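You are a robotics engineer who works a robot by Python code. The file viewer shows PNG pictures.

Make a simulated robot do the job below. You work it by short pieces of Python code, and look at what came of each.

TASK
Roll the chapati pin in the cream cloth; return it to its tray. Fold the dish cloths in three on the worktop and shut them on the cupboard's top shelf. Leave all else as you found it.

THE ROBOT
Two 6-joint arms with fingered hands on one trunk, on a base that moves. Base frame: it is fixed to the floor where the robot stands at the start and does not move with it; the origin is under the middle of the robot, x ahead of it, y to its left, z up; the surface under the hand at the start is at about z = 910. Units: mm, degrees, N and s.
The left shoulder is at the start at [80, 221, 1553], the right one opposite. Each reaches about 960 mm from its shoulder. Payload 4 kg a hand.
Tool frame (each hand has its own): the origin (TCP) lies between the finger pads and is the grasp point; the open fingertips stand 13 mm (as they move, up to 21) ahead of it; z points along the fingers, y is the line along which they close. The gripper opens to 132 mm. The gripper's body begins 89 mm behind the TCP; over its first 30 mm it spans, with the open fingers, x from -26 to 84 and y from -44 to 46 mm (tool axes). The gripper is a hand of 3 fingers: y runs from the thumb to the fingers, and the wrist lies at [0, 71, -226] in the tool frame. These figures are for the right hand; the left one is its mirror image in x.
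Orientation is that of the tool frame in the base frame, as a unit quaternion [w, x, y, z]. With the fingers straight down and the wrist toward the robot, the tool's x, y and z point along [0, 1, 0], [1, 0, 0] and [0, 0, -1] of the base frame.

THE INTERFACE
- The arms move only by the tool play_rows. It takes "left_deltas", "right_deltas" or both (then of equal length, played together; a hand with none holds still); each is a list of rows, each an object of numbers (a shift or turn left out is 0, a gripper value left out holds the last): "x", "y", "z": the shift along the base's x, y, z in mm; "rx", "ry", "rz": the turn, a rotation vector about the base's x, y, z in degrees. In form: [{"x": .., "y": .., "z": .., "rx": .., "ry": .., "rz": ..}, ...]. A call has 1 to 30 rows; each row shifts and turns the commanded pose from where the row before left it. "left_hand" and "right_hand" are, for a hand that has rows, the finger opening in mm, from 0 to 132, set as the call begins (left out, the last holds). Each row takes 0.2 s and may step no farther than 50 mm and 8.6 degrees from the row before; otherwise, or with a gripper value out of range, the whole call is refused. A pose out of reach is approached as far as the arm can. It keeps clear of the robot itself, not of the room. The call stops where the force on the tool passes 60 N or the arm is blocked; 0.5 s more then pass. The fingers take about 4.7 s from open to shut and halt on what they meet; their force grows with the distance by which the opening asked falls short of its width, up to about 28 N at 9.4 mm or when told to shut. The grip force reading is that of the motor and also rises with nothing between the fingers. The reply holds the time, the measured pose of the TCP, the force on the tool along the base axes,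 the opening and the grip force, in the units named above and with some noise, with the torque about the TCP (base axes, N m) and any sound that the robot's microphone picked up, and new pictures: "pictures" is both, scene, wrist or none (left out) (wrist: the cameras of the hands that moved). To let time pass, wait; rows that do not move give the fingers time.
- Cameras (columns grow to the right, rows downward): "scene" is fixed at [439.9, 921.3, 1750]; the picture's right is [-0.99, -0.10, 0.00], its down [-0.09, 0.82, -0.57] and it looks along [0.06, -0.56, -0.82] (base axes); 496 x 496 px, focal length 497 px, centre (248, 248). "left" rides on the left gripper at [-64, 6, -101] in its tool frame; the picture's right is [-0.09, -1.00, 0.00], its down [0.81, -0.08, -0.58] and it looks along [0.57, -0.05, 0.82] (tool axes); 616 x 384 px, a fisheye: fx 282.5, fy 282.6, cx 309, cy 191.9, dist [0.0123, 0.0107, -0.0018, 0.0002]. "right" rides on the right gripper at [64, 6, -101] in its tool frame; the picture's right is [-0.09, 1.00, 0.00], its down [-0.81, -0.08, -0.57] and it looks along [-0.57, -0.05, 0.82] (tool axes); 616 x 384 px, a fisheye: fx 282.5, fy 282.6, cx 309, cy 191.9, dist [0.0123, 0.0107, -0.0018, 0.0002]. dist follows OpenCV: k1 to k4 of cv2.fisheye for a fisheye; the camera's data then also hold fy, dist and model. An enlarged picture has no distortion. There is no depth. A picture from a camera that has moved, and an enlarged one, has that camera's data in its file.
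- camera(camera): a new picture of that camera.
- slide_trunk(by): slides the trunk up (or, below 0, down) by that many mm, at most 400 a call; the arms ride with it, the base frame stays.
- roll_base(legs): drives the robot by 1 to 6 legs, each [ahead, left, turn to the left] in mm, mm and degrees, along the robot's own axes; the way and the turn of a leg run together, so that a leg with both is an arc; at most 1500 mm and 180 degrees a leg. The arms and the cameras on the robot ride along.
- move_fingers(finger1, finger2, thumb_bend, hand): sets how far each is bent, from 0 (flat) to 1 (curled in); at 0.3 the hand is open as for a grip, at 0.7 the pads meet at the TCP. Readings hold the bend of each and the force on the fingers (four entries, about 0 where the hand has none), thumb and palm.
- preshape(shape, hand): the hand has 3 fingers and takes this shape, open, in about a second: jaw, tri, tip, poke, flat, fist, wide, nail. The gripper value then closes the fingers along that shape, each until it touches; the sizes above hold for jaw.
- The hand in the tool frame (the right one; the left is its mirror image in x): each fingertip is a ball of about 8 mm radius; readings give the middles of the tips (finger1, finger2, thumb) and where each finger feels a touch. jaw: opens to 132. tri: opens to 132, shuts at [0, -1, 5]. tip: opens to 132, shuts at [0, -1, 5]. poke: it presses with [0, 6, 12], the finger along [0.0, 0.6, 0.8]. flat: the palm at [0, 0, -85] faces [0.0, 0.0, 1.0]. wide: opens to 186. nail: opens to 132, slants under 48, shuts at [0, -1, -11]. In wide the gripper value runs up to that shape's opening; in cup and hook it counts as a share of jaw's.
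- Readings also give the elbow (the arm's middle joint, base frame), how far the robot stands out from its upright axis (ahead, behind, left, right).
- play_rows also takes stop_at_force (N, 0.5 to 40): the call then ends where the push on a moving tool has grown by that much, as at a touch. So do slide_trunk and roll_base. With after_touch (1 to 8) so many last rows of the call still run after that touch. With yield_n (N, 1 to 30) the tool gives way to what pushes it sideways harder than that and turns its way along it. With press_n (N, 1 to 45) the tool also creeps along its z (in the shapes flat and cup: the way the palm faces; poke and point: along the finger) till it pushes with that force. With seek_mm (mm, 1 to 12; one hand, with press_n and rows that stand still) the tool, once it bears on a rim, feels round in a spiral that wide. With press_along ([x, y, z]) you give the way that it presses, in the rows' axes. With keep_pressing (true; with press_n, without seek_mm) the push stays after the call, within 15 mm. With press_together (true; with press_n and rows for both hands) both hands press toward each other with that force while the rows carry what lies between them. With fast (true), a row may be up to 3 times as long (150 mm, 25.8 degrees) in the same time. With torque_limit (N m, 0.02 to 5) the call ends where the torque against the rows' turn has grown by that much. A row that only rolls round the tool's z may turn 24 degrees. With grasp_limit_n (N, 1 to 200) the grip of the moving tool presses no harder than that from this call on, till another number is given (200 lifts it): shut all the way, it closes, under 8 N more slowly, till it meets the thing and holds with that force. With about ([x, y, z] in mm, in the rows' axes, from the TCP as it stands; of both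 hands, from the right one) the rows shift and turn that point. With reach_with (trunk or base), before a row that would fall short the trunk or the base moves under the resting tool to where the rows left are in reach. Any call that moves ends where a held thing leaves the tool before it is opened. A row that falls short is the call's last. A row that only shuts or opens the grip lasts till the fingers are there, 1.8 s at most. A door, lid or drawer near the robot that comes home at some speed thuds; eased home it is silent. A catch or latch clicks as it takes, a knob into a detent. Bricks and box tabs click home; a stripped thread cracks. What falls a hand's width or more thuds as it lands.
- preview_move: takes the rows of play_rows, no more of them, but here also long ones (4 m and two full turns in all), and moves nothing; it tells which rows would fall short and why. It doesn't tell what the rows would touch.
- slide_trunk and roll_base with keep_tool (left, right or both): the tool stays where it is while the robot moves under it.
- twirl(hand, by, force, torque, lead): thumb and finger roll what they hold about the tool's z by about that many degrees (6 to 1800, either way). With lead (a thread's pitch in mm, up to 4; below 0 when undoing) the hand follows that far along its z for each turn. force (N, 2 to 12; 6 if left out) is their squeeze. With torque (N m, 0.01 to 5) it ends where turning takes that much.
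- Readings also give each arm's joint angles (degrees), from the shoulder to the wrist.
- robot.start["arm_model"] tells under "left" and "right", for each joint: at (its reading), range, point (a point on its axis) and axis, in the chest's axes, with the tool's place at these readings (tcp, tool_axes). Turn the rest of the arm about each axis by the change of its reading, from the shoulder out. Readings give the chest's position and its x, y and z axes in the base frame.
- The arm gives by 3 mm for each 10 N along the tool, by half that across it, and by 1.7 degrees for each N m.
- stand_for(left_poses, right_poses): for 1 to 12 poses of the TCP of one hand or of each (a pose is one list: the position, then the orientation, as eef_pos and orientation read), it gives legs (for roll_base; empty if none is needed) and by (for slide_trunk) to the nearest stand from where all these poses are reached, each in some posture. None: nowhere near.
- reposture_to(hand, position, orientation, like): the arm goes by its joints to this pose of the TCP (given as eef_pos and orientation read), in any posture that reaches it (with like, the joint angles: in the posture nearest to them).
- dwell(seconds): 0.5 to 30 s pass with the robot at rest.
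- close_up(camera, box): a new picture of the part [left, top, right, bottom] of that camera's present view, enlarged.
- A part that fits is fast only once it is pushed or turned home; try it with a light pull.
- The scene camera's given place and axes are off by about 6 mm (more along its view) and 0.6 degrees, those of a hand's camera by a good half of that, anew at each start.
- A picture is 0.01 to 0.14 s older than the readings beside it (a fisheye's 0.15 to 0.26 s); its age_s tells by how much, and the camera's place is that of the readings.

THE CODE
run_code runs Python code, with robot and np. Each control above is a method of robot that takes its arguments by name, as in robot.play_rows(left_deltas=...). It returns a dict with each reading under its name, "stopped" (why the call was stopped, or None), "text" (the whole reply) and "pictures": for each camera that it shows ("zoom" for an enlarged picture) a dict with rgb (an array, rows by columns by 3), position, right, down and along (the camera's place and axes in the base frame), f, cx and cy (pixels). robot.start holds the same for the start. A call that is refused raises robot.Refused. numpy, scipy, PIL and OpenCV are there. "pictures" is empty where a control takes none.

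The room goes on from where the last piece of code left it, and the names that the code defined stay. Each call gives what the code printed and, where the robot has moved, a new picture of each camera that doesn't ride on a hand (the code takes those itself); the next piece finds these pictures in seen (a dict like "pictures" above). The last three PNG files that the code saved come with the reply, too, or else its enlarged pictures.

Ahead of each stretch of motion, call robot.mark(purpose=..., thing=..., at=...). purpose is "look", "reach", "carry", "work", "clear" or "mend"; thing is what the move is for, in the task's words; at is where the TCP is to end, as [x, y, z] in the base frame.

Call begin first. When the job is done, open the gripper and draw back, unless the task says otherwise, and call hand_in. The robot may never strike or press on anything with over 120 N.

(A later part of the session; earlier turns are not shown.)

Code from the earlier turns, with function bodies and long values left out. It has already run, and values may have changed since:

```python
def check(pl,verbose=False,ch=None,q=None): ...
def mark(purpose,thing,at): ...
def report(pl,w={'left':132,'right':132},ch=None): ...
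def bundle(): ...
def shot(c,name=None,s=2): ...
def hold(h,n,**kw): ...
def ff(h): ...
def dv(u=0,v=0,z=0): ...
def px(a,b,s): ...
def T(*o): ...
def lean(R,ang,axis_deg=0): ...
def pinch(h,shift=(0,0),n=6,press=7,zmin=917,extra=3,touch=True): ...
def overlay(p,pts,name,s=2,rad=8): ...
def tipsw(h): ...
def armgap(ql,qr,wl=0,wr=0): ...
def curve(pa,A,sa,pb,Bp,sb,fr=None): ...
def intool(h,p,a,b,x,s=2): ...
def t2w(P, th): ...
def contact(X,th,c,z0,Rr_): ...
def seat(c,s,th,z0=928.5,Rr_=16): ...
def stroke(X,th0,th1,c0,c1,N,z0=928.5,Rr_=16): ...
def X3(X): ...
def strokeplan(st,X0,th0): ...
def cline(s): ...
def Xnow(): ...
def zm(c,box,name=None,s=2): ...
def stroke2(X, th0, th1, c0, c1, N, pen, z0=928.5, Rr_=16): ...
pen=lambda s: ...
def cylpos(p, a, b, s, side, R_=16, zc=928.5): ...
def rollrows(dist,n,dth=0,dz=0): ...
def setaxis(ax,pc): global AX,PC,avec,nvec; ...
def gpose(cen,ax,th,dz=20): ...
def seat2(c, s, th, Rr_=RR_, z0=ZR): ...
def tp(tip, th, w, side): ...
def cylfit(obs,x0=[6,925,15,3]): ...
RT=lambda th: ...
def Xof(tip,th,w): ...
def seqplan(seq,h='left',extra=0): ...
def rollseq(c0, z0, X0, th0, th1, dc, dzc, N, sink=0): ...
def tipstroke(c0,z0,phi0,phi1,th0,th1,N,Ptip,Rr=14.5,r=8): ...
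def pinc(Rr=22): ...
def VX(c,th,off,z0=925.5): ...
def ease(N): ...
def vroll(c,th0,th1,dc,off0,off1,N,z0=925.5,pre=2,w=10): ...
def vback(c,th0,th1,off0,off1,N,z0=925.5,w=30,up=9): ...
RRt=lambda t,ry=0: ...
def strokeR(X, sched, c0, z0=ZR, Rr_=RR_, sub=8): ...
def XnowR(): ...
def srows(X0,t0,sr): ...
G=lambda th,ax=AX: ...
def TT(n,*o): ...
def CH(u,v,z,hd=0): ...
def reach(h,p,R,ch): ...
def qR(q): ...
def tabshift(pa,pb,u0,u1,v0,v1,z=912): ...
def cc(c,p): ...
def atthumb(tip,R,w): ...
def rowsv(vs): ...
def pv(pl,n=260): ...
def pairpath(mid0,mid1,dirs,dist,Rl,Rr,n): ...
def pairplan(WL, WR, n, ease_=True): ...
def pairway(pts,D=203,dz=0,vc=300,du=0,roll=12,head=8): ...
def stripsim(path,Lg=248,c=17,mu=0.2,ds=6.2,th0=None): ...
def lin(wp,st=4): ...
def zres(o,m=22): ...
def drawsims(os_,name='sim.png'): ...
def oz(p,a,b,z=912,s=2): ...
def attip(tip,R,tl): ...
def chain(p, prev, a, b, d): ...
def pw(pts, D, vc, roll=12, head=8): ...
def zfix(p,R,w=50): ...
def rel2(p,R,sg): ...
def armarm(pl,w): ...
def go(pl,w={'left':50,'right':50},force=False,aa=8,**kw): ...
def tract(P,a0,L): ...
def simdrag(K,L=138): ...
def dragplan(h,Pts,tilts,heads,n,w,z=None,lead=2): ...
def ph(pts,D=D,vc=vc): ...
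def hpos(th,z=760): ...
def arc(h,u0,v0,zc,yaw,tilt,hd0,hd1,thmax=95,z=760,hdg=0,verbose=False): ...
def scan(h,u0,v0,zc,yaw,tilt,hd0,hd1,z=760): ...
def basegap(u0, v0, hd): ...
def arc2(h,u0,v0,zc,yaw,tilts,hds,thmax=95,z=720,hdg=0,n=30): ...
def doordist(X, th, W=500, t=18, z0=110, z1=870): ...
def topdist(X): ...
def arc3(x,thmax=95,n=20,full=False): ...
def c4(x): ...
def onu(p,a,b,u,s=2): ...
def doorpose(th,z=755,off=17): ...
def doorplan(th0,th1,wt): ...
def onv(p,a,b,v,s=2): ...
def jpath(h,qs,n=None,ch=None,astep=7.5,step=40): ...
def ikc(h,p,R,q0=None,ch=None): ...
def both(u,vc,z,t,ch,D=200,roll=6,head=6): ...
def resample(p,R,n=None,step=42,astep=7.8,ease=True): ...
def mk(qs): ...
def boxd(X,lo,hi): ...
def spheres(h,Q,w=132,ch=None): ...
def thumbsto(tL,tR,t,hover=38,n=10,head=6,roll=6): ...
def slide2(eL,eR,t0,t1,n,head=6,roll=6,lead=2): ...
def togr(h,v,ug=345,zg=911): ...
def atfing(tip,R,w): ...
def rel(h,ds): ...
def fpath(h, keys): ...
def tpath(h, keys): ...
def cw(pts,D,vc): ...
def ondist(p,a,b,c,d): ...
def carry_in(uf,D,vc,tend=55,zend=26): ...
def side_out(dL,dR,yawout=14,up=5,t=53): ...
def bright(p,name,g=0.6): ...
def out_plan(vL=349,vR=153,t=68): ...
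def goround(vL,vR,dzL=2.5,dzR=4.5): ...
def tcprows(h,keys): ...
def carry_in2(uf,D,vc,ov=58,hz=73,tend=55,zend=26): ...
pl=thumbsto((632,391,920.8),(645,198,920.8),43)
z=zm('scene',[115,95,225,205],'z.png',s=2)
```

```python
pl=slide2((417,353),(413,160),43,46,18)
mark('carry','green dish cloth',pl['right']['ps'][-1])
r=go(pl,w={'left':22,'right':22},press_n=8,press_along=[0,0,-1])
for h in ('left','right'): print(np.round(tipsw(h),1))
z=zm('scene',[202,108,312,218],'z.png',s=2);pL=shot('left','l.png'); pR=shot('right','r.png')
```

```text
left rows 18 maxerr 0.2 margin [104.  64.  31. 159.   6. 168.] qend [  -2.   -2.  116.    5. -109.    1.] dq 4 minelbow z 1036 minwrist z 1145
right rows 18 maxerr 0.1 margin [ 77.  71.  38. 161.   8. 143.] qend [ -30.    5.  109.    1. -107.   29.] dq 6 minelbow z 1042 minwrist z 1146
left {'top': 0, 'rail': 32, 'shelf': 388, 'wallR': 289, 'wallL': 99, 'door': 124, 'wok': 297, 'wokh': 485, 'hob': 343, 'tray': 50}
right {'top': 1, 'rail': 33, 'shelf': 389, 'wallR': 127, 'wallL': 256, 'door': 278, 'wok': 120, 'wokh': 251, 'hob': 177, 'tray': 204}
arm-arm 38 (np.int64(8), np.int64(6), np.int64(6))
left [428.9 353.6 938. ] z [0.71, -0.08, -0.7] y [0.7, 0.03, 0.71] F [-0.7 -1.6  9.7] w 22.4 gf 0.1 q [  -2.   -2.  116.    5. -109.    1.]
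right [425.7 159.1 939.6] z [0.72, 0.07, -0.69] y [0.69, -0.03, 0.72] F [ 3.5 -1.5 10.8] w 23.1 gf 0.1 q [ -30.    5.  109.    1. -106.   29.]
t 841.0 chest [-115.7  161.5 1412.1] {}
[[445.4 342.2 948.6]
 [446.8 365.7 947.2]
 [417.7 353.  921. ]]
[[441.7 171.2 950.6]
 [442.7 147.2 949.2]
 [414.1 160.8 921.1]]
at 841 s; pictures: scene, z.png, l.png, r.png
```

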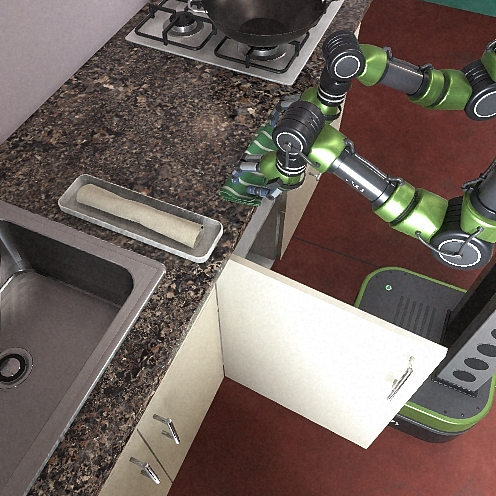

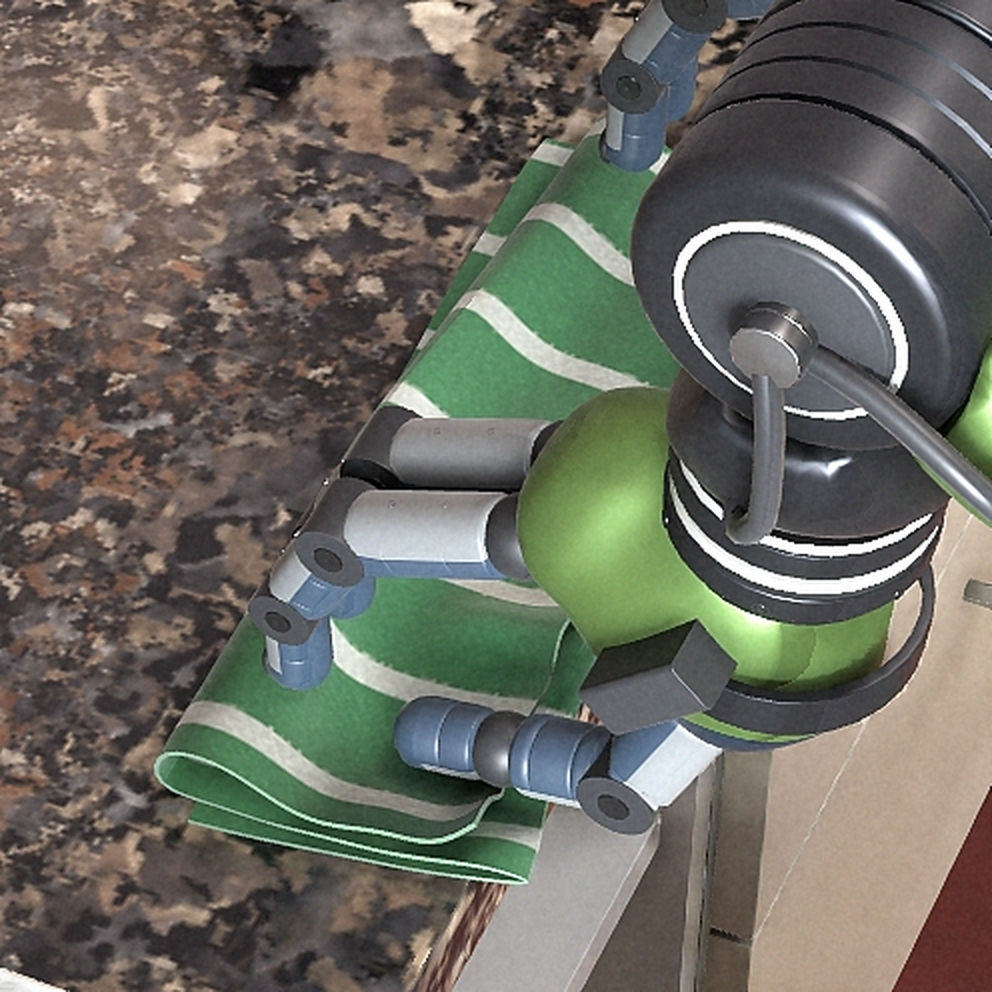

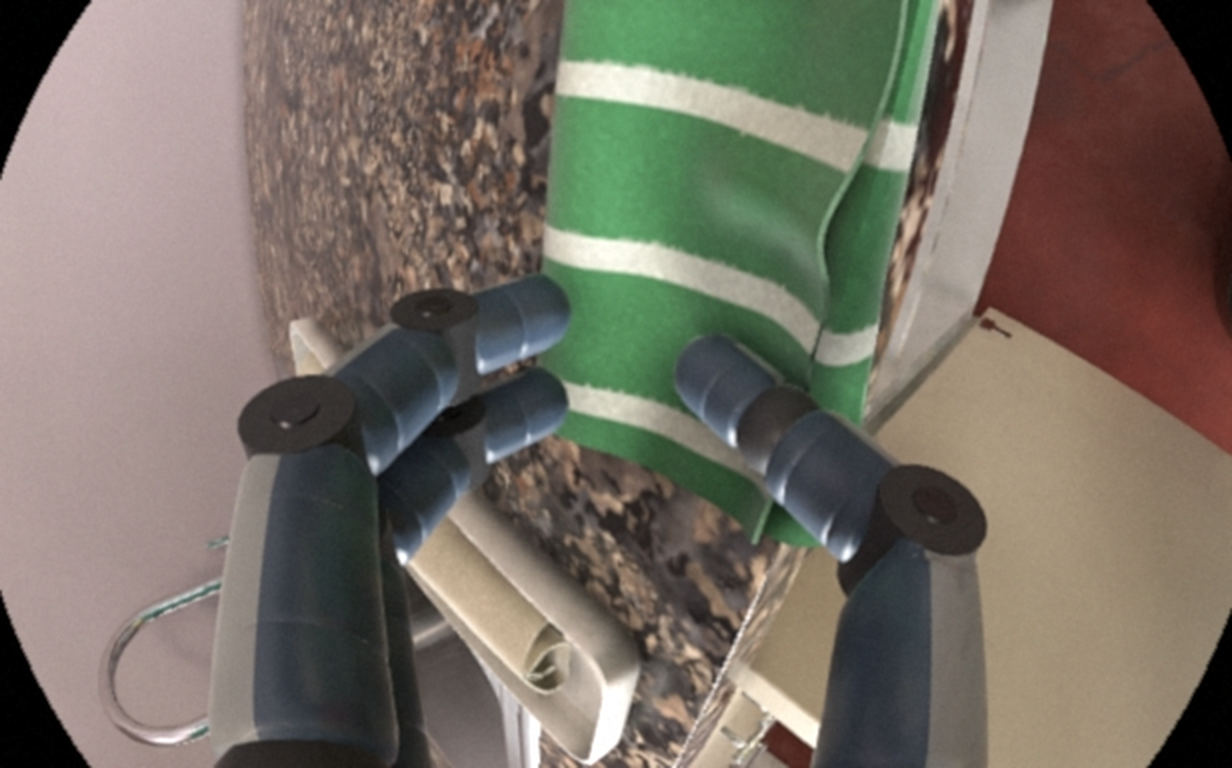

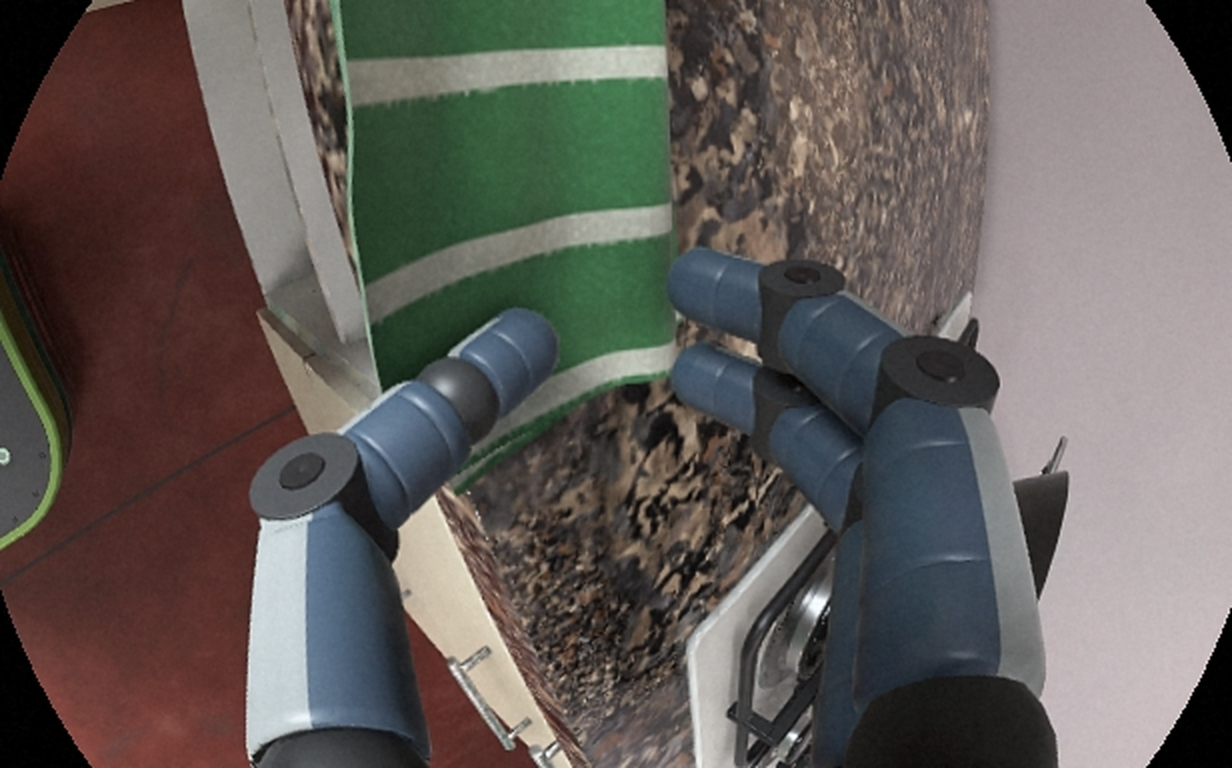

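```python
pl={}
for h,v,dz in(('left',353,3),('right',160,7)):
    t=tipsw(h)[2];u=t[0]
    keys=[(u,t[1],929+dz,47,22,6),(u,t[1],944+dz,49,22,5),(u-6,v,956+dz,51,22,4),(393,v,960+dz,53,22,3),(374,v,957+dz,54,22,1.5),(363,v,948+dz,54,22,0)]
    pl.update(tpath(h,keys))
mark('reach','green dish cloth',pl['right']['ps'][-1])
r=go(pl,w={'left':22,'right':22})
for h in ('left','right'): print(np.round(tipsw(h),1))
z=zm('scene',[202,108,312,218],'z.png',s=2);pL=shot('left','l.png'); pR=shot('right','r.png')
```

```text
left rows 6 maxerr 0.1 margin [103.  53.  17. 159.   6. 171.] qend [  -4.  -13.  130.    0. -103.   -0.] dq 4 minelbow z 1036 minwrist z 1155
right rows 6 maxerr 0.2 margin [ 69.  64.  27. 156.   6. 141.] qend [ -38.   -2.  120.   -8. -106.   31.] dq 3 minelbow z 1036 minwrist z 1159
left {'top': 11, 'rail': 52, 'shelf': 402, 'wallR': 295, 'wallL': 139, 'door': 135, 'wok': 324, 'wokh': 485, 'hob': 354, 'tray': 89}
right {'top': 15, 'rail': 57, 'shelf': 406, 'wallR': 134, 'wallL': 305, 'door': 301, 'wok': 163, 'wokh': 282, 'hob': 190, 'tray': 251}
arm-arm 31 (np.int64(5), np.int64(6), np.int64(6))
left [371.7 352.3 967.3] z [0.81, -0.06, -0.59] y [0.58, -0.03, 0.81] F [-1.9 -2.1  2.8] w 22.3 gf 0.1 q [  -4.  -14.  131.    0. -102.    0.]
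right [370.7 159.4 967.6] z [0.81, 0.06, -0.59] y [0.59, 0.04, 0.81] F [ 0.2 -1.9 -3.5] w 21.2 gf 0.1 q [ -38.   -4.  121.   -8. -105.   31.]
t 843.0 chest [-114.7  161.6 1412. ] {}
[[386.2 339.8 979.5]
 [388.2 363.2 979.8]
 [363.2 353.  948.8]]
[[384.6 172.8 979.8]
 [386.6 148.8 980.2]
 [362.6 158.4 948.2]]
at 843 s; pictures: scene, z.png, l.png, r.png
```

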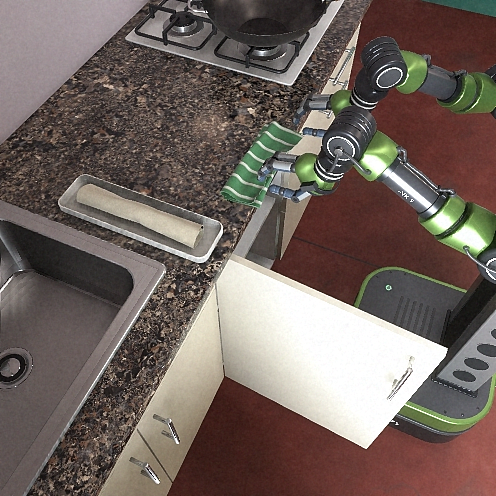

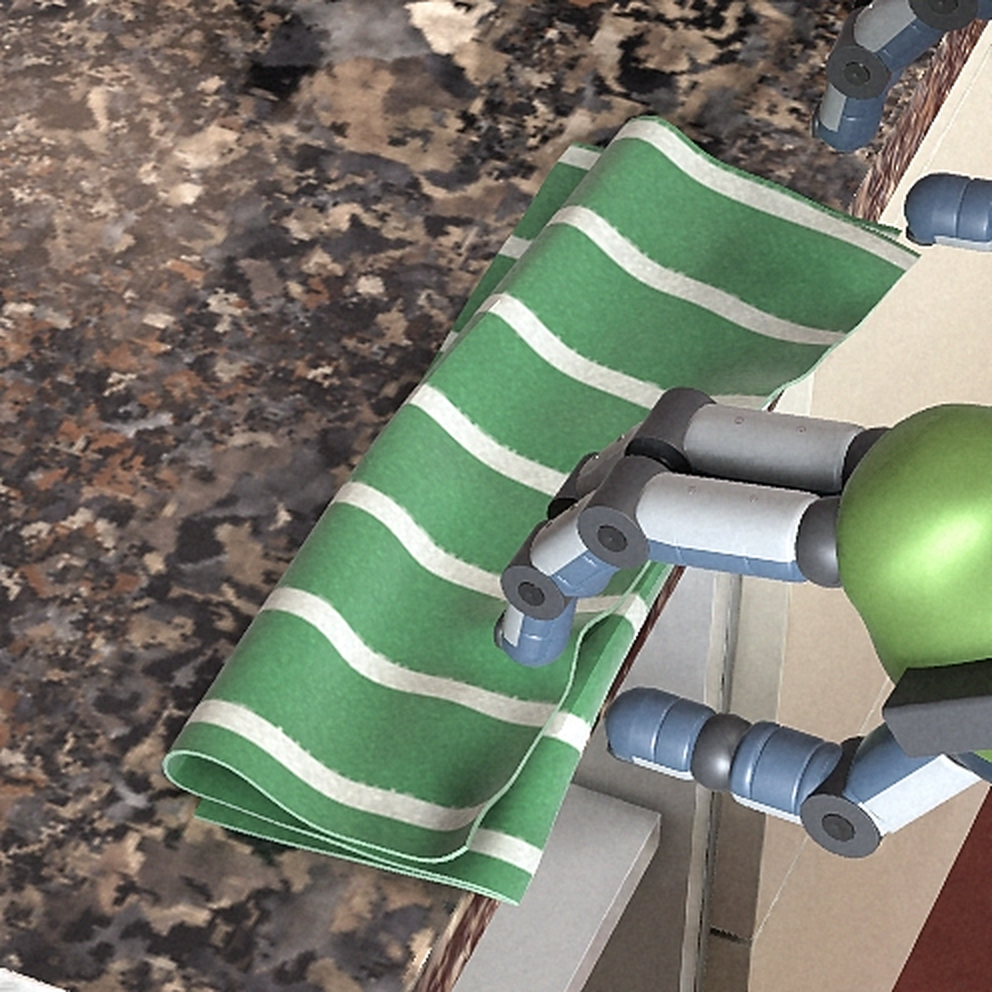

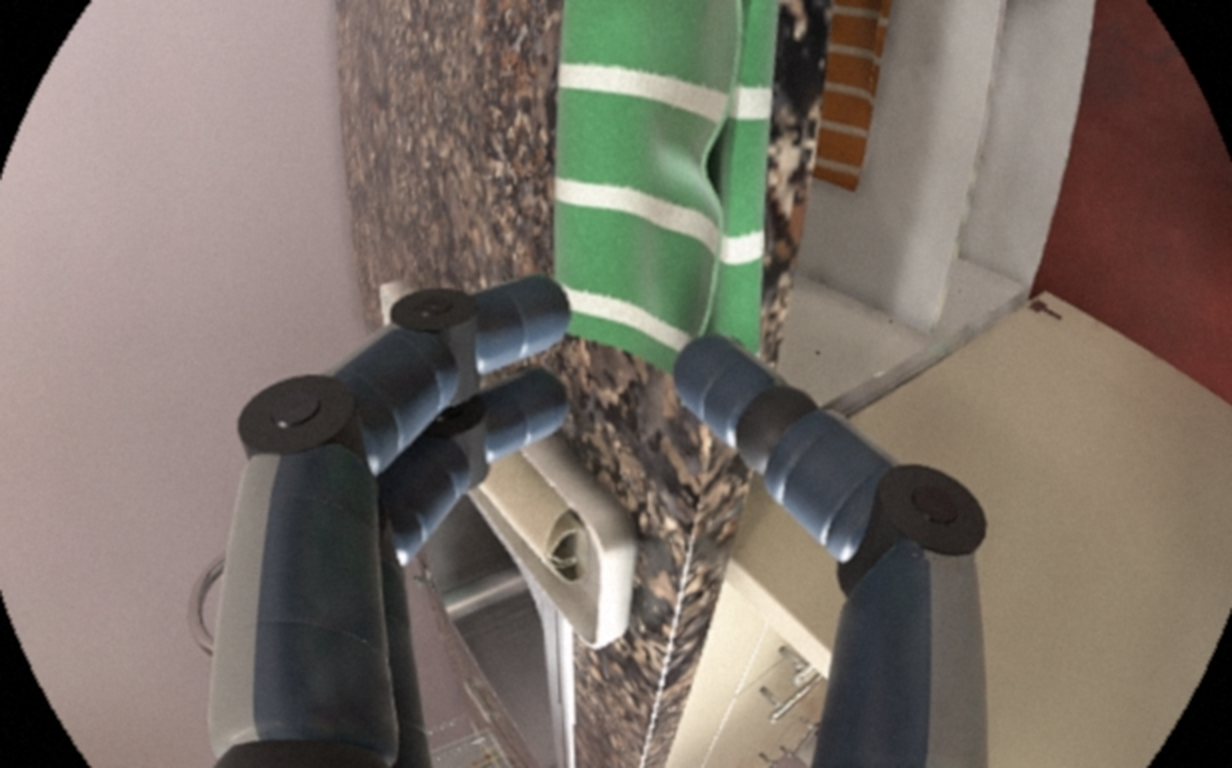

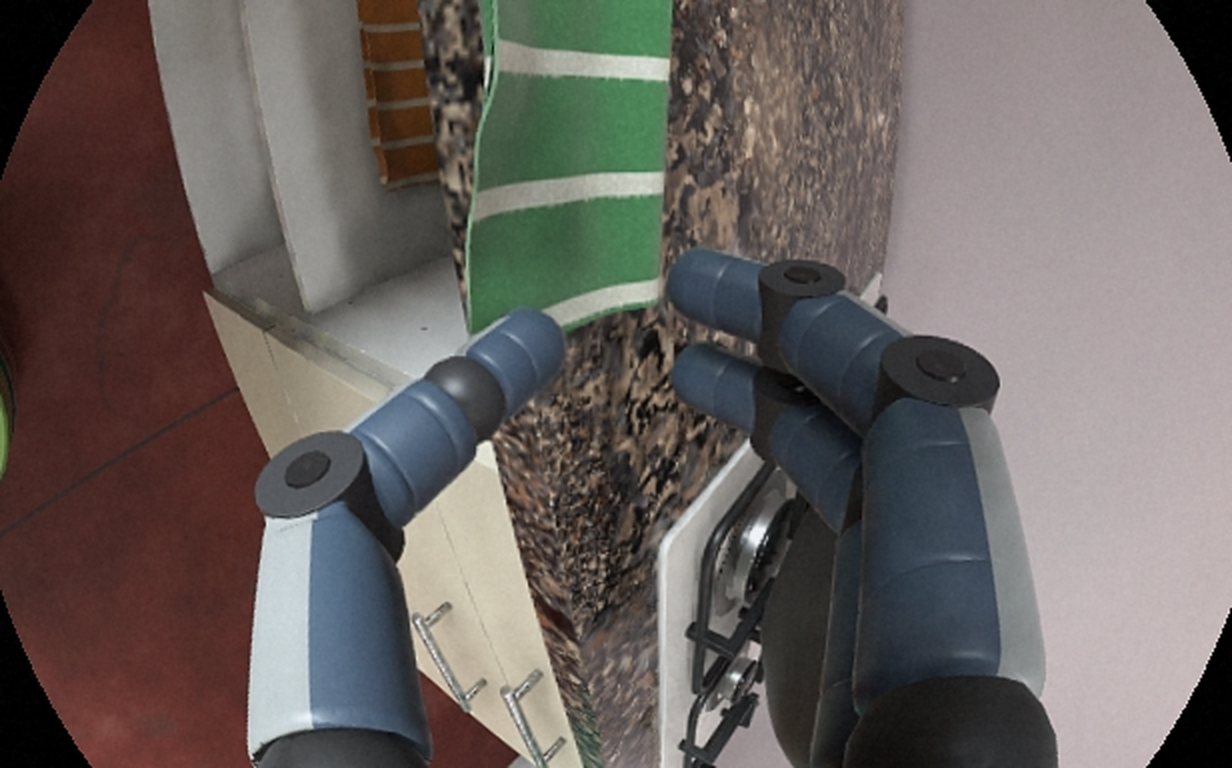

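```python
TT('L s2 top hem',(z,552,714,2),(pL,718,242,2))
TT('L s2 fold',(z,587,738,2),(pL,763,246,2))
TT('L s3 fold',(z,645,612,2),(pL,772,101,2))
TT('R s2 top hem',(z,845,338,2),(pR,474,206,2))
for n,a,b,zz in (('near fold L',518,904,914),('near fold s1',536,858,914),('top hem L',465,850,920),('top hem R',920,255,914),('near fold R',900,232,913),('far fold L',165,765,922),('far fold R',640,117,922),('far hem L',195,818,913),('far hem R',575,143,913)):
    print(n,oz(z,a,b,zz))
```

```text
L s2 top hem [393.8 334.3 919.1] [1.3 1.3]
L s2 fold [384.3 332.9 912.5] [2.2 2.2]
L s3 fold [385.3 293.4 916.9] [2.9 2.9]
R s2 top hem [375.4 184.5 920.7] [0.8 0.8]
near fold L [381. 387. 914.]
near fold s1 [382. 373. 914.]
top hem L [397. 382. 920.]
top hem R [371. 139. 914.]
near fold R [379. 132. 913.]
far fold L [473. 389. 922.]
far fold R [456. 129. 922.]
far hem L [462. 394. 913.]
far hem R [472. 136. 913.]
at 843 s; pictures: none, as the robot has not moved
```

```python
kL=[(386,353,973,54,27.6),(388,354,964,53,33),(394,355,956,52,39),(402,355,948,52,44.4),(410,355,939,52,46),(414,355,929,52,46),(415,355,922,52,46),(415,355,919.5,52,46),(413,355,919.2,54,46),(409.5,355,919.2,58,46),(405,355,919.2,62,46),(400.5,355,919.2,66.5,46),(397,355,919.2,70.5,46),(395,355,919.2,73,46),(394.5,355,919.2,74,46)]
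kR=[(383,161,973,54,27.6),(382,162,962,54,33),(385,163,951,54,39),(392,163,942,54,44.4),(400,163,935,54,46),(403.5,163,927,54,46),(404,163,921.5,54,46),(404,163,919.5,54,46),(403,163,919.2,55.5,46),(401.5,163,919.2,59,46),(399.5,163,919.2,63,46),(397.5,163,919.2,67,46),(396,163,919.2,70.5,46),(395,163,919.2,73,46),(394.5,163,919.2,74,46)]
pl={**fpath('left',kL),**fpath('right',kR)}
mark('reach','green dish cloth',pl['right']['ps'][-1])
r=go(pl,w={'left':46,'right':46},lh=46,rh=46)
for h in ('left','right'): print(np.round(tipsw(h),1))
z=zm('scene',[212,108,322,218],'z.png',s=2);pL=shot('left','l.png'); pR=shot('right','r.png')
```

```text
thumb [[359.0, 937.0], [357.0, 925.0], [359.0, 912.0], [363.0, 900.0], [370.0, 890.0], [374.0, 880.0], [375.0, 873.0], [375.0, 870.0], [375.0, 869.0], [375.0, 866.0], [375.0, 864.0], [374.0, 862.0], [375.0, 860.0], [376.0, 859.0], [376.0, 859.0]]
thumb [[356.0, 937.0], [352.0, 922.0], [351.0, 906.0], [355.0, 893.0], [362.0, 884.0], [366.0, 876.0], [366.0, 871.0], [366.0, 869.0], [366.0, 868.0], [368.0, 866.0], [370.0, 863.0], [372.0, 861.0], [374.0, 860.0], [376.0, 859.0], [376.0, 859.0]]
left rows 15 maxerr 0.1 margin [103.  42.  18. 163.  14. 171.] qend [ -3. -24. 115.   1. -57.  -1.] dq 8 minelbow z 1038 minwrist z 1021
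right rows 15 maxerr 0.1 margin [ 64.  54.  28. 141.  11. 129.] qend [-43. -12. 105. -23. -68.  43.] dq 5 minelbow z 1035 minwrist z 1021
left {'top': -2, 'rail': 43, 'shelf': 338, 'wallR': 285, 'wallL': 122, 'door': 98, 'wok': 347, 'wokh': 500, 'hob': 368, 'tray': 86}
right {'top': -2, 'rail': 50, 'shelf': 338, 'wallR': 120, 'wallL': 293, 'door': 262, 'wok': 191, 'wokh': 297, 'hob': 206, 'tray': 249}
arm-arm 34 (np.int64(0), np.int64(6), np.int64(6))
left [380.  356.2 891.7] z [0.96, -0.06, -0.28] y [0.27, -0.02, 0.96] F [-1.2 -2.4  5.3] w 44.9 gf 0.0 q [ -4. -25. 115.   0. -57.  -0.]
right [380.4 162.3 891.9] z [0.96, 0.06, -0.27] y [0.27, 0.02, 0.96] F [-0.1 -3.3 -1.1] w 45.6 gf 0.1 q [-44. -12. 106. -23. -68.  44.]
t 846.6 chest [-116.3  161.1 1412.1] {}
[[393.5 343.  919.6]
 [393.7 367.4 919.8]
 [375.3 357.5 859.9]]
[[392.1 175.1 918.9]
 [394.9 151.1 920.6]
 [376.5 162.1 860.2]]
at 847 s; pictures: scene, z.png, l.png, r.png
```

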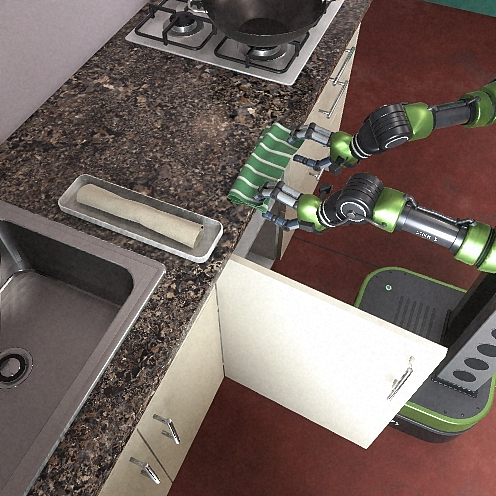

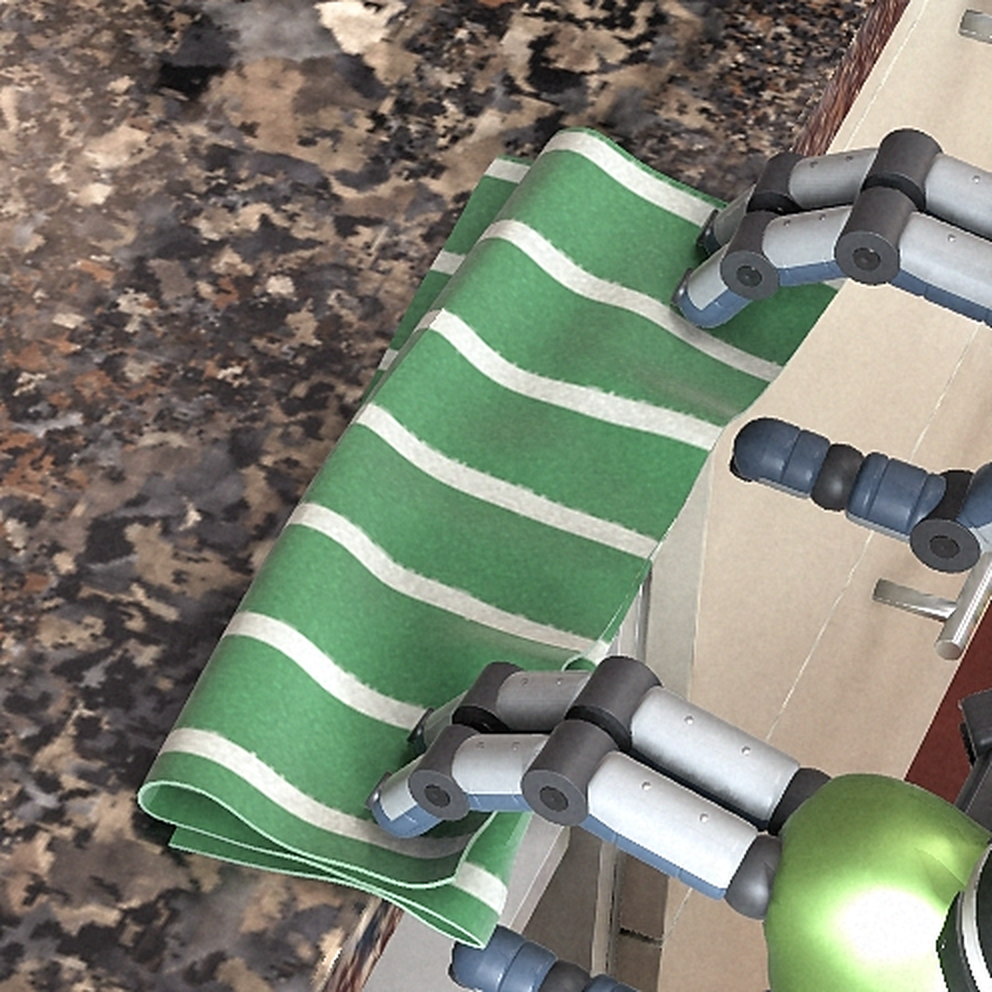

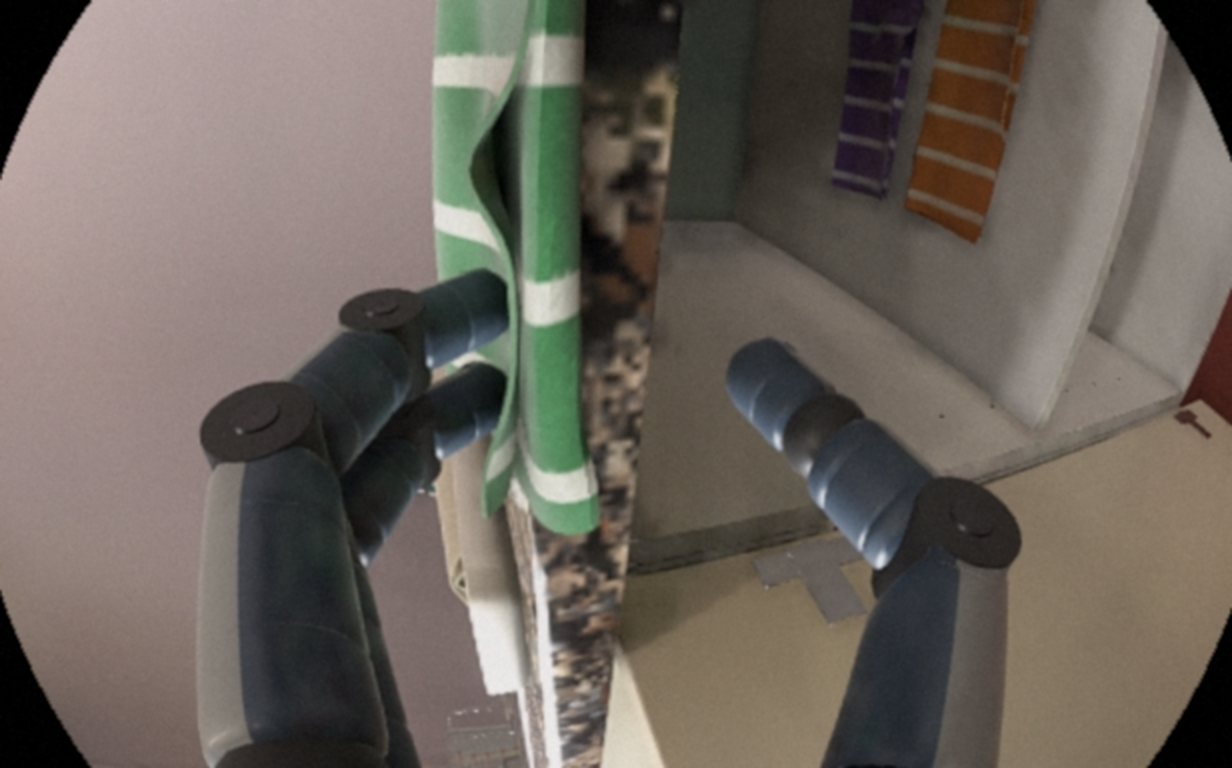

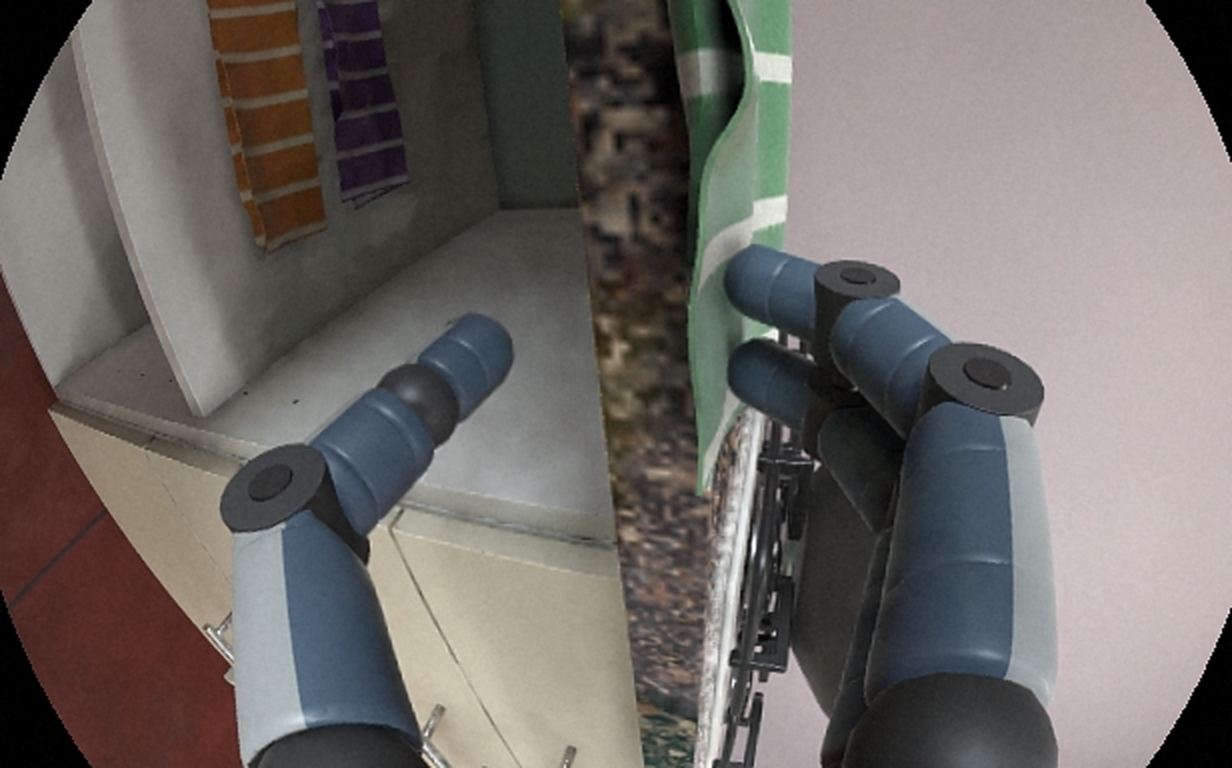

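```python
TT('R s2 top hem',(z,780,372,2),(pR,693,283,2))
TT('L fold corner',(z,486,945,2),(pL,597,528,2))
TT('L top corner',(z,455,880,2),(pL,487,515,2))
for n,a,b,zz in (('far fold L',140,797,922),('far fold R',580,128,922),('far hem L',170,846,913),('far hem R',497,157,913)):
    print(n,oz(z,a,b,zz))
zr=zm('right',[290,20,420,260],'zr.png',s=2)
```

```text
R s2 top hem [368.8 181.9 909.7] [0.3 0.3]
L fold corner [365.8 383.6 899.4] [1.7 1.7]
L top corner [374.6 384.9 922. ] [0.8 0.8]
far fold L [454. 392. 922.]
far fold R [447. 129. 922.]
far hem L [444. 396. 913.]
far hem R [467. 140. 913.]
at 847 s; pictures: zr.png
```

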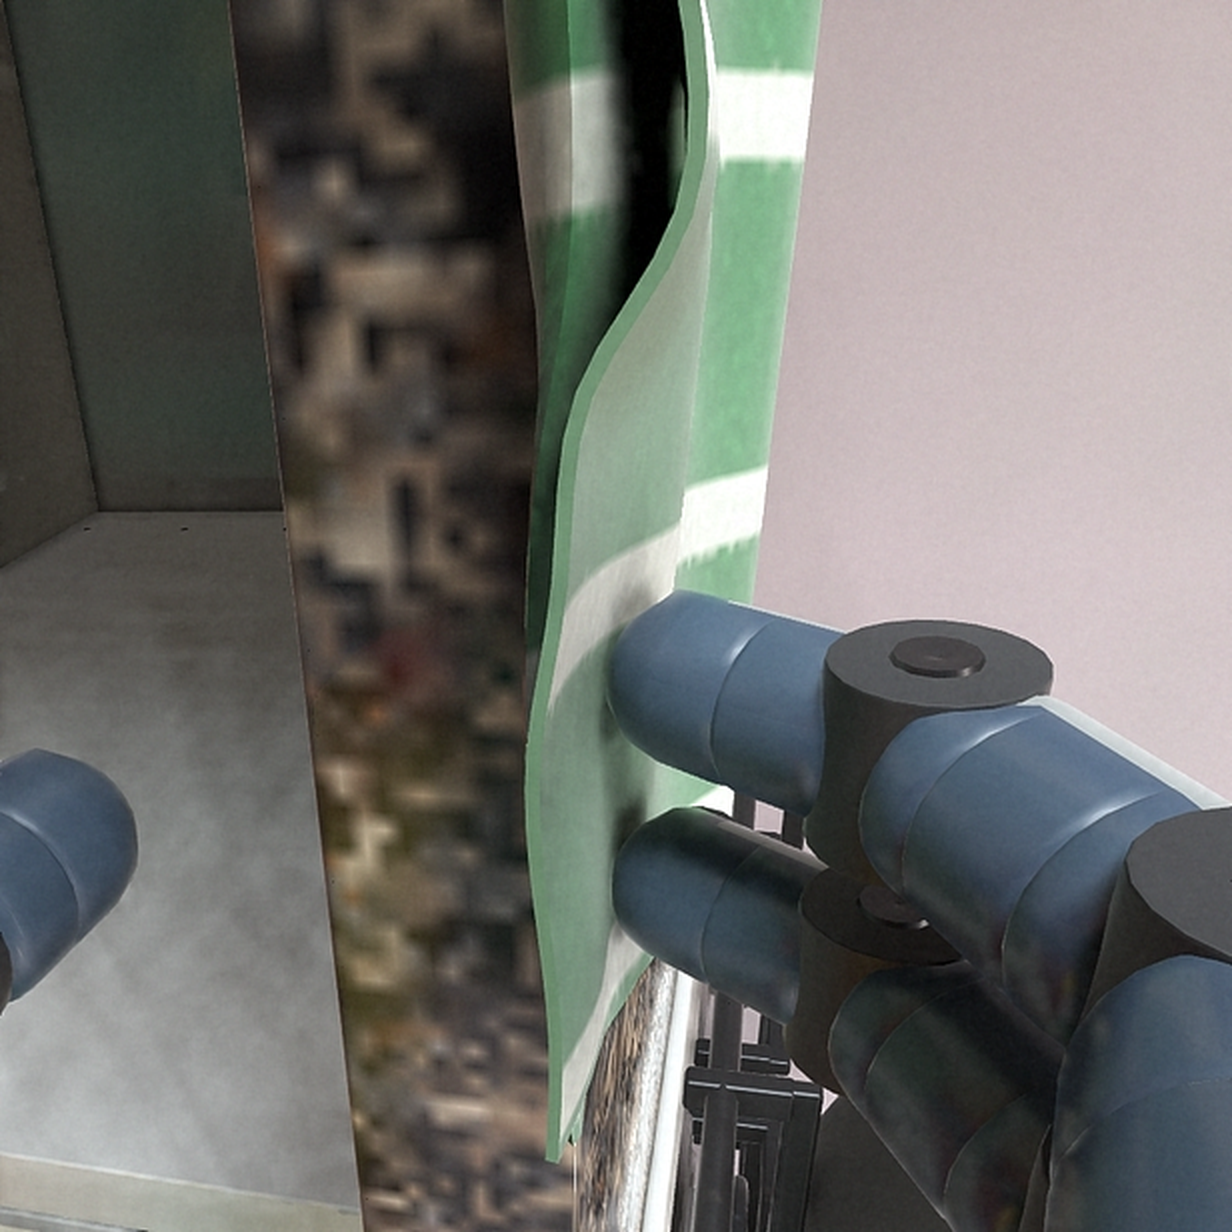

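```python
dz=[2.0,4.6,7.3,10.0,12.7,15.4,18.0,20.2,21.6,22.2,22.2]
du=[.7,1.4,2.0,2.0,1.7,1.2,.4,-1.0,-2.6,-3.8,-4.5]
pl={**rel('left',[(a,0,b) for a,b in zip(du,dz)]),**rel('right',[(a-.3,0,b) for a,b in zip(du,dz)])}
mark('reach','green dish cloth',pl['right']['ps'][-1])
r=go(pl,w={'left':10,'right':10},lh=0,rh=0)
for h in ('left','right'): ff(h);print(np.round(tipsw(h),1))
z=zm('scene',[212,108,322,218],'z.png',s=2);pL=shot('left','l.png'); pR=shot('right','r.png')
```

```text
left rows 11 maxerr 0.0 margin [104.  41.  28. 163.  55. 171.] qend [ -3. -25. 119.   1. -60.  -1.] dq 1 minelbow z 1054 minwrist z 1024
right rows 11 maxerr 0.0 margin [ 63.  54.  38. 141.  44. 128.] qend [-44. -12. 109. -23. -71.  43.] dq 1 minelbow z 1037 minwrist z 1023
left {'top': -8, 'rail': 56, 'shelf': 356, 'wallR': 291, 'wallL': 123, 'door': 99, 'wok': 367, 'wokh': 515, 'hob': 384, 'tray': 88}
right {'top': -8, 'rail': 56, 'shelf': 356, 'wallR': 120, 'wallL': 294, 'door': 262, 'wok': 202, 'wokh': 303, 'hob': 212, 'tray': 256}
arm-arm 35 (np.int64(10), np.int64(6), np.int64(6))
left [376.  355.9 914.3] z [0.96, -0.06, -0.27] y [0.27, -0.02, 0.96] F [-1.6 -3.6  6.1] w 0.0 gf 27.9 q [ -4. -25. 120.   0. -60.  -0.]
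right [375.8 162.4 913. ] z [0.96, 0.06, -0.27] y [0.27, 0.02, 0.96] F [-1.1 -2.8 -3.5] w 0.0 gf 28.1 q [-44. -13. 110. -23. -71.  43.]
t 850.1 chest [-116.4  161.1 1412.1] {}
left ff [0.1, 0.1, 0.1, 0.1, 0.1, 0.1] tips [[-11.6, 11.1, 7.2], [12.4, 8.9, 6.4], [-0.7, -5.3, 4.3]] bend [0.67, 0.69, 0.7]
[[385.2 343.7 923. ]
 [385.4 367.7 921.1]
 [378.7 355.  908. ]]
right ff [0.1, 0.0, 0.0, 0.0, 0.0, 0.0] tips [[12.1, 8.9, 5.5], [-12.7, 8.3, 6.1], [0.0, -3.5, 5.1]] bend [0.69, 0.7, 0.7]
[[382.7 175.  920.1]
 [384.8 150.3 919.3]
 [379.8 162.6 908.2]]
at 850 s; pictures: scene, z.png, l.png, r.png
```

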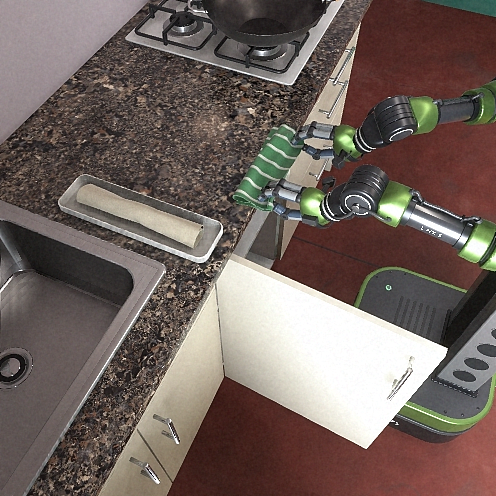

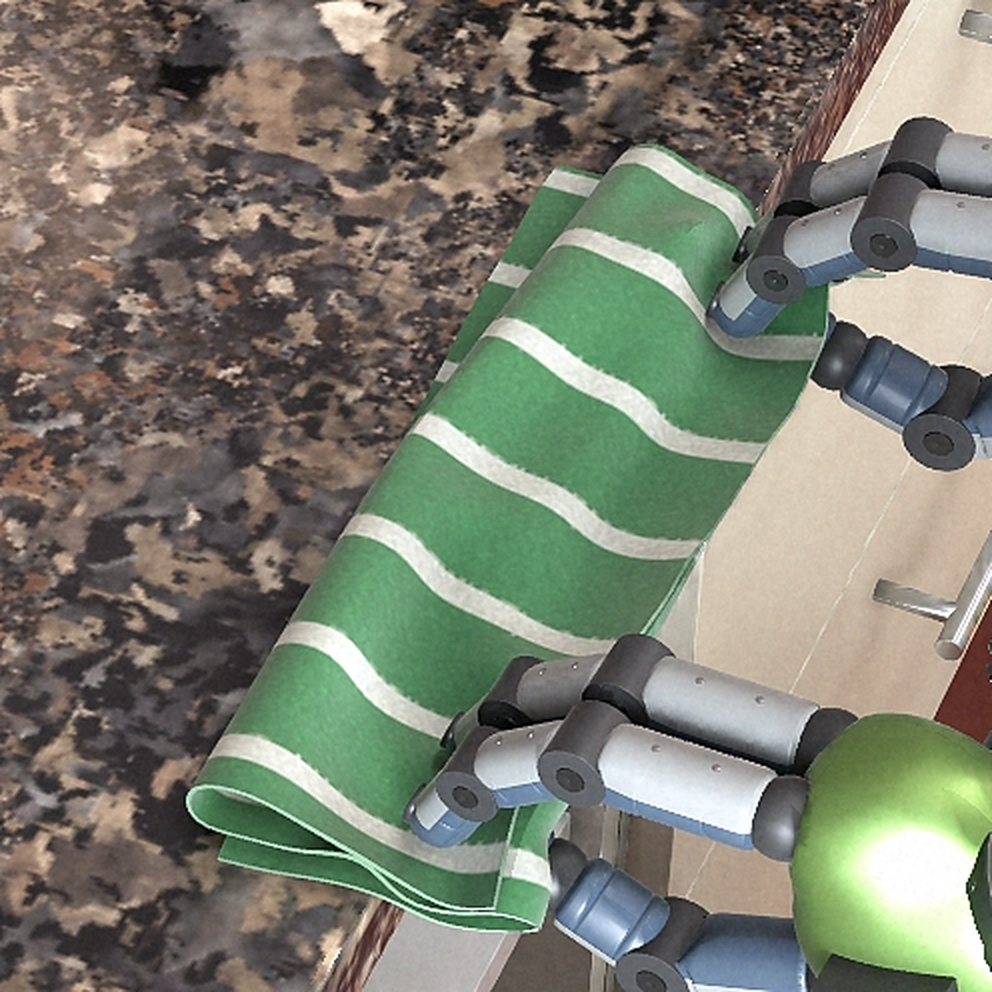

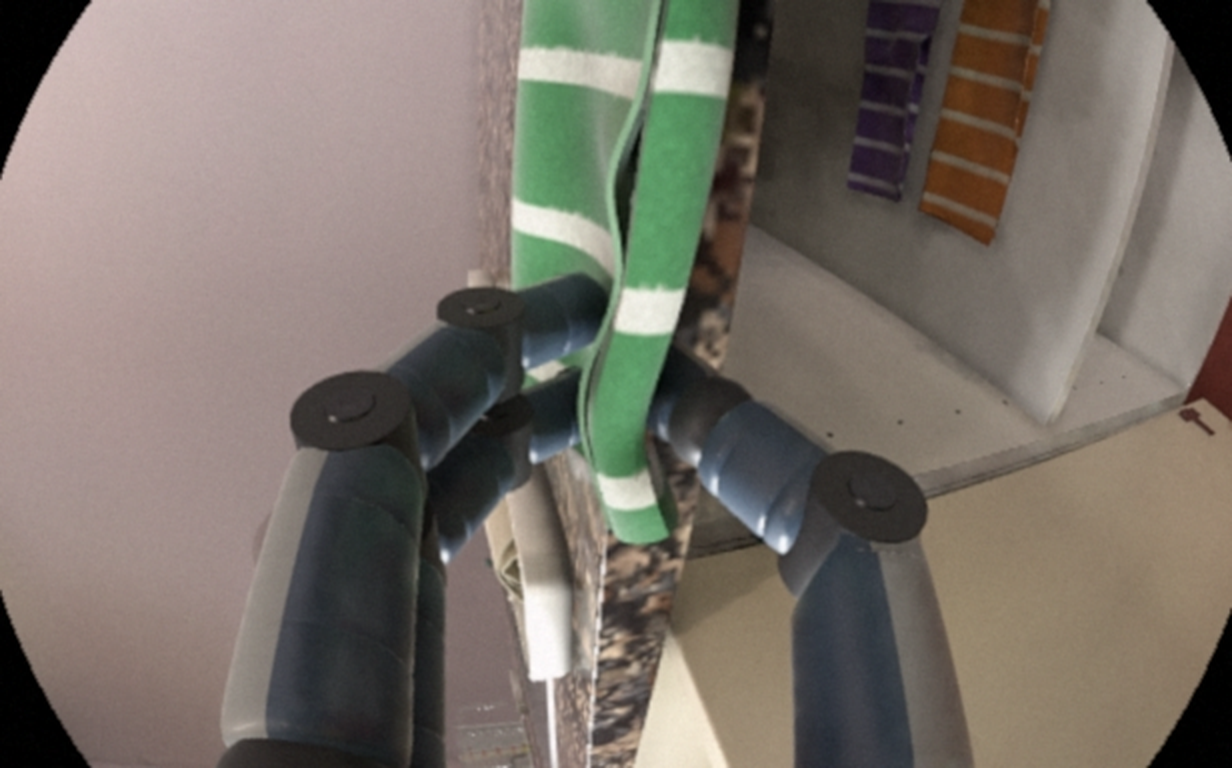

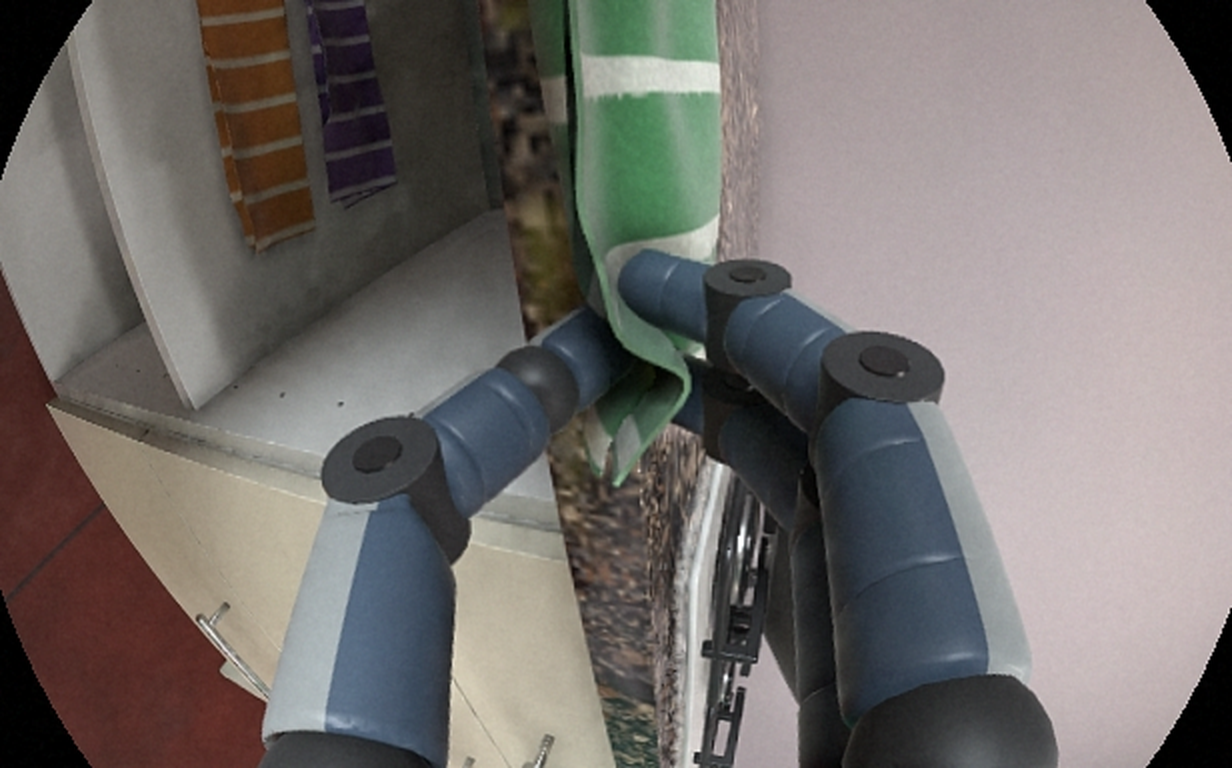

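```python
for n,a,b,zz in (('far fold L',187,802,922),('far fold R',648,145,922),('far hem L',217,861,913),('far hem R',555,167,913)):
    print(n,oz(z,a,b,zz))
TT('L fold corner',(z,540,928,2),(pL,640,543,2))
pl=pairplan(*cw([(377,940,74),(374,972,75)],193,256),6)
mark('carry','green dish cloth',pl['right']['ps'][-1])
r=go(pl,w={'left':10,'right':10})
for h in ('left','right'): ff(h)
z=zm('scene',[212,98,332,218],'z.png',s=2);pL=shot('left','l.png'); pR=shot('right','r.png')
```

```text
far fold L [443. 388. 922.]
far fold R [428. 128. 922.]
far hem L [432. 395. 913.]
far hem R [451. 137. 913.]
L fold corner [353.4 383.1 913.6] [0.2 0.2]
left rows 6 maxerr 0.2 margin [103.  41.  19. 163.  47. 171.] qend [ -4. -25. 128.   0. -68.  -0.] dq 2 minelbow z 1056 minwrist z 1048
right rows 6 maxerr 0.2 margin [ 63.  54.  28. 142.  36. 130.] qend [-44. -12. 119. -22. -79.  39.] dq 2 minelbow z 1037 minwrist z 1047
left {'top': 5, 'rail': 68, 'shelf': 381, 'wallR': 297, 'wallL': 133, 'door': 111, 'wok': 362, 'wokh': 506, 'hob': 384, 'tray': 90}
right {'top': 5, 'rail': 68, 'shelf': 380, 'wallR': 128, 'wallL': 302, 'door': 268, 'wok': 193, 'wokh': 304, 'hob': 212, 'tray': 260}
arm-arm 35 (np.int64(0), np.int64(6), np.int64(6))
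left [374.3 352.8 969.6] z [0.96, -0.07, -0.27] y [0.27, -0.02, 0.96] F [-2.2 -4.3  1.2] w 0.0 gf 28.1 q [ -4. -26. 129.   0. -69.  -0.]
right [374.8 159.9 970.9] z [0.96, 0.06, -0.27] y [0.27, 0.02, 0.96] F [ 0.2 -1.5 -5. ] w 0.0 gf 27.9 q [-44. -12. 119. -22. -80.  39.]
t 851.9 chest [-115.5  161.4 1412. ] {}
left ff [0.1, 0.1, 0.1, 0.1, 0.0, 0.0] tips [[-12.3, 10.8, 6.5], [12.4, 8.9, 6.4], [-1.1, -3.4, 4.4]] bend [0.69, 0.7, 0.7]
right ff [0.0, 0.1, 0.1, 0.0, 0.1, 0.0] tips [[12.1, 8.9, 5.5], [-12.7, 8.3, 6.1], [0.0, -3.5, 5.1]] bend [0.69, 0.7, 0.7]
at 852 s; pictures: scene, z.png, l.png, r.png
```

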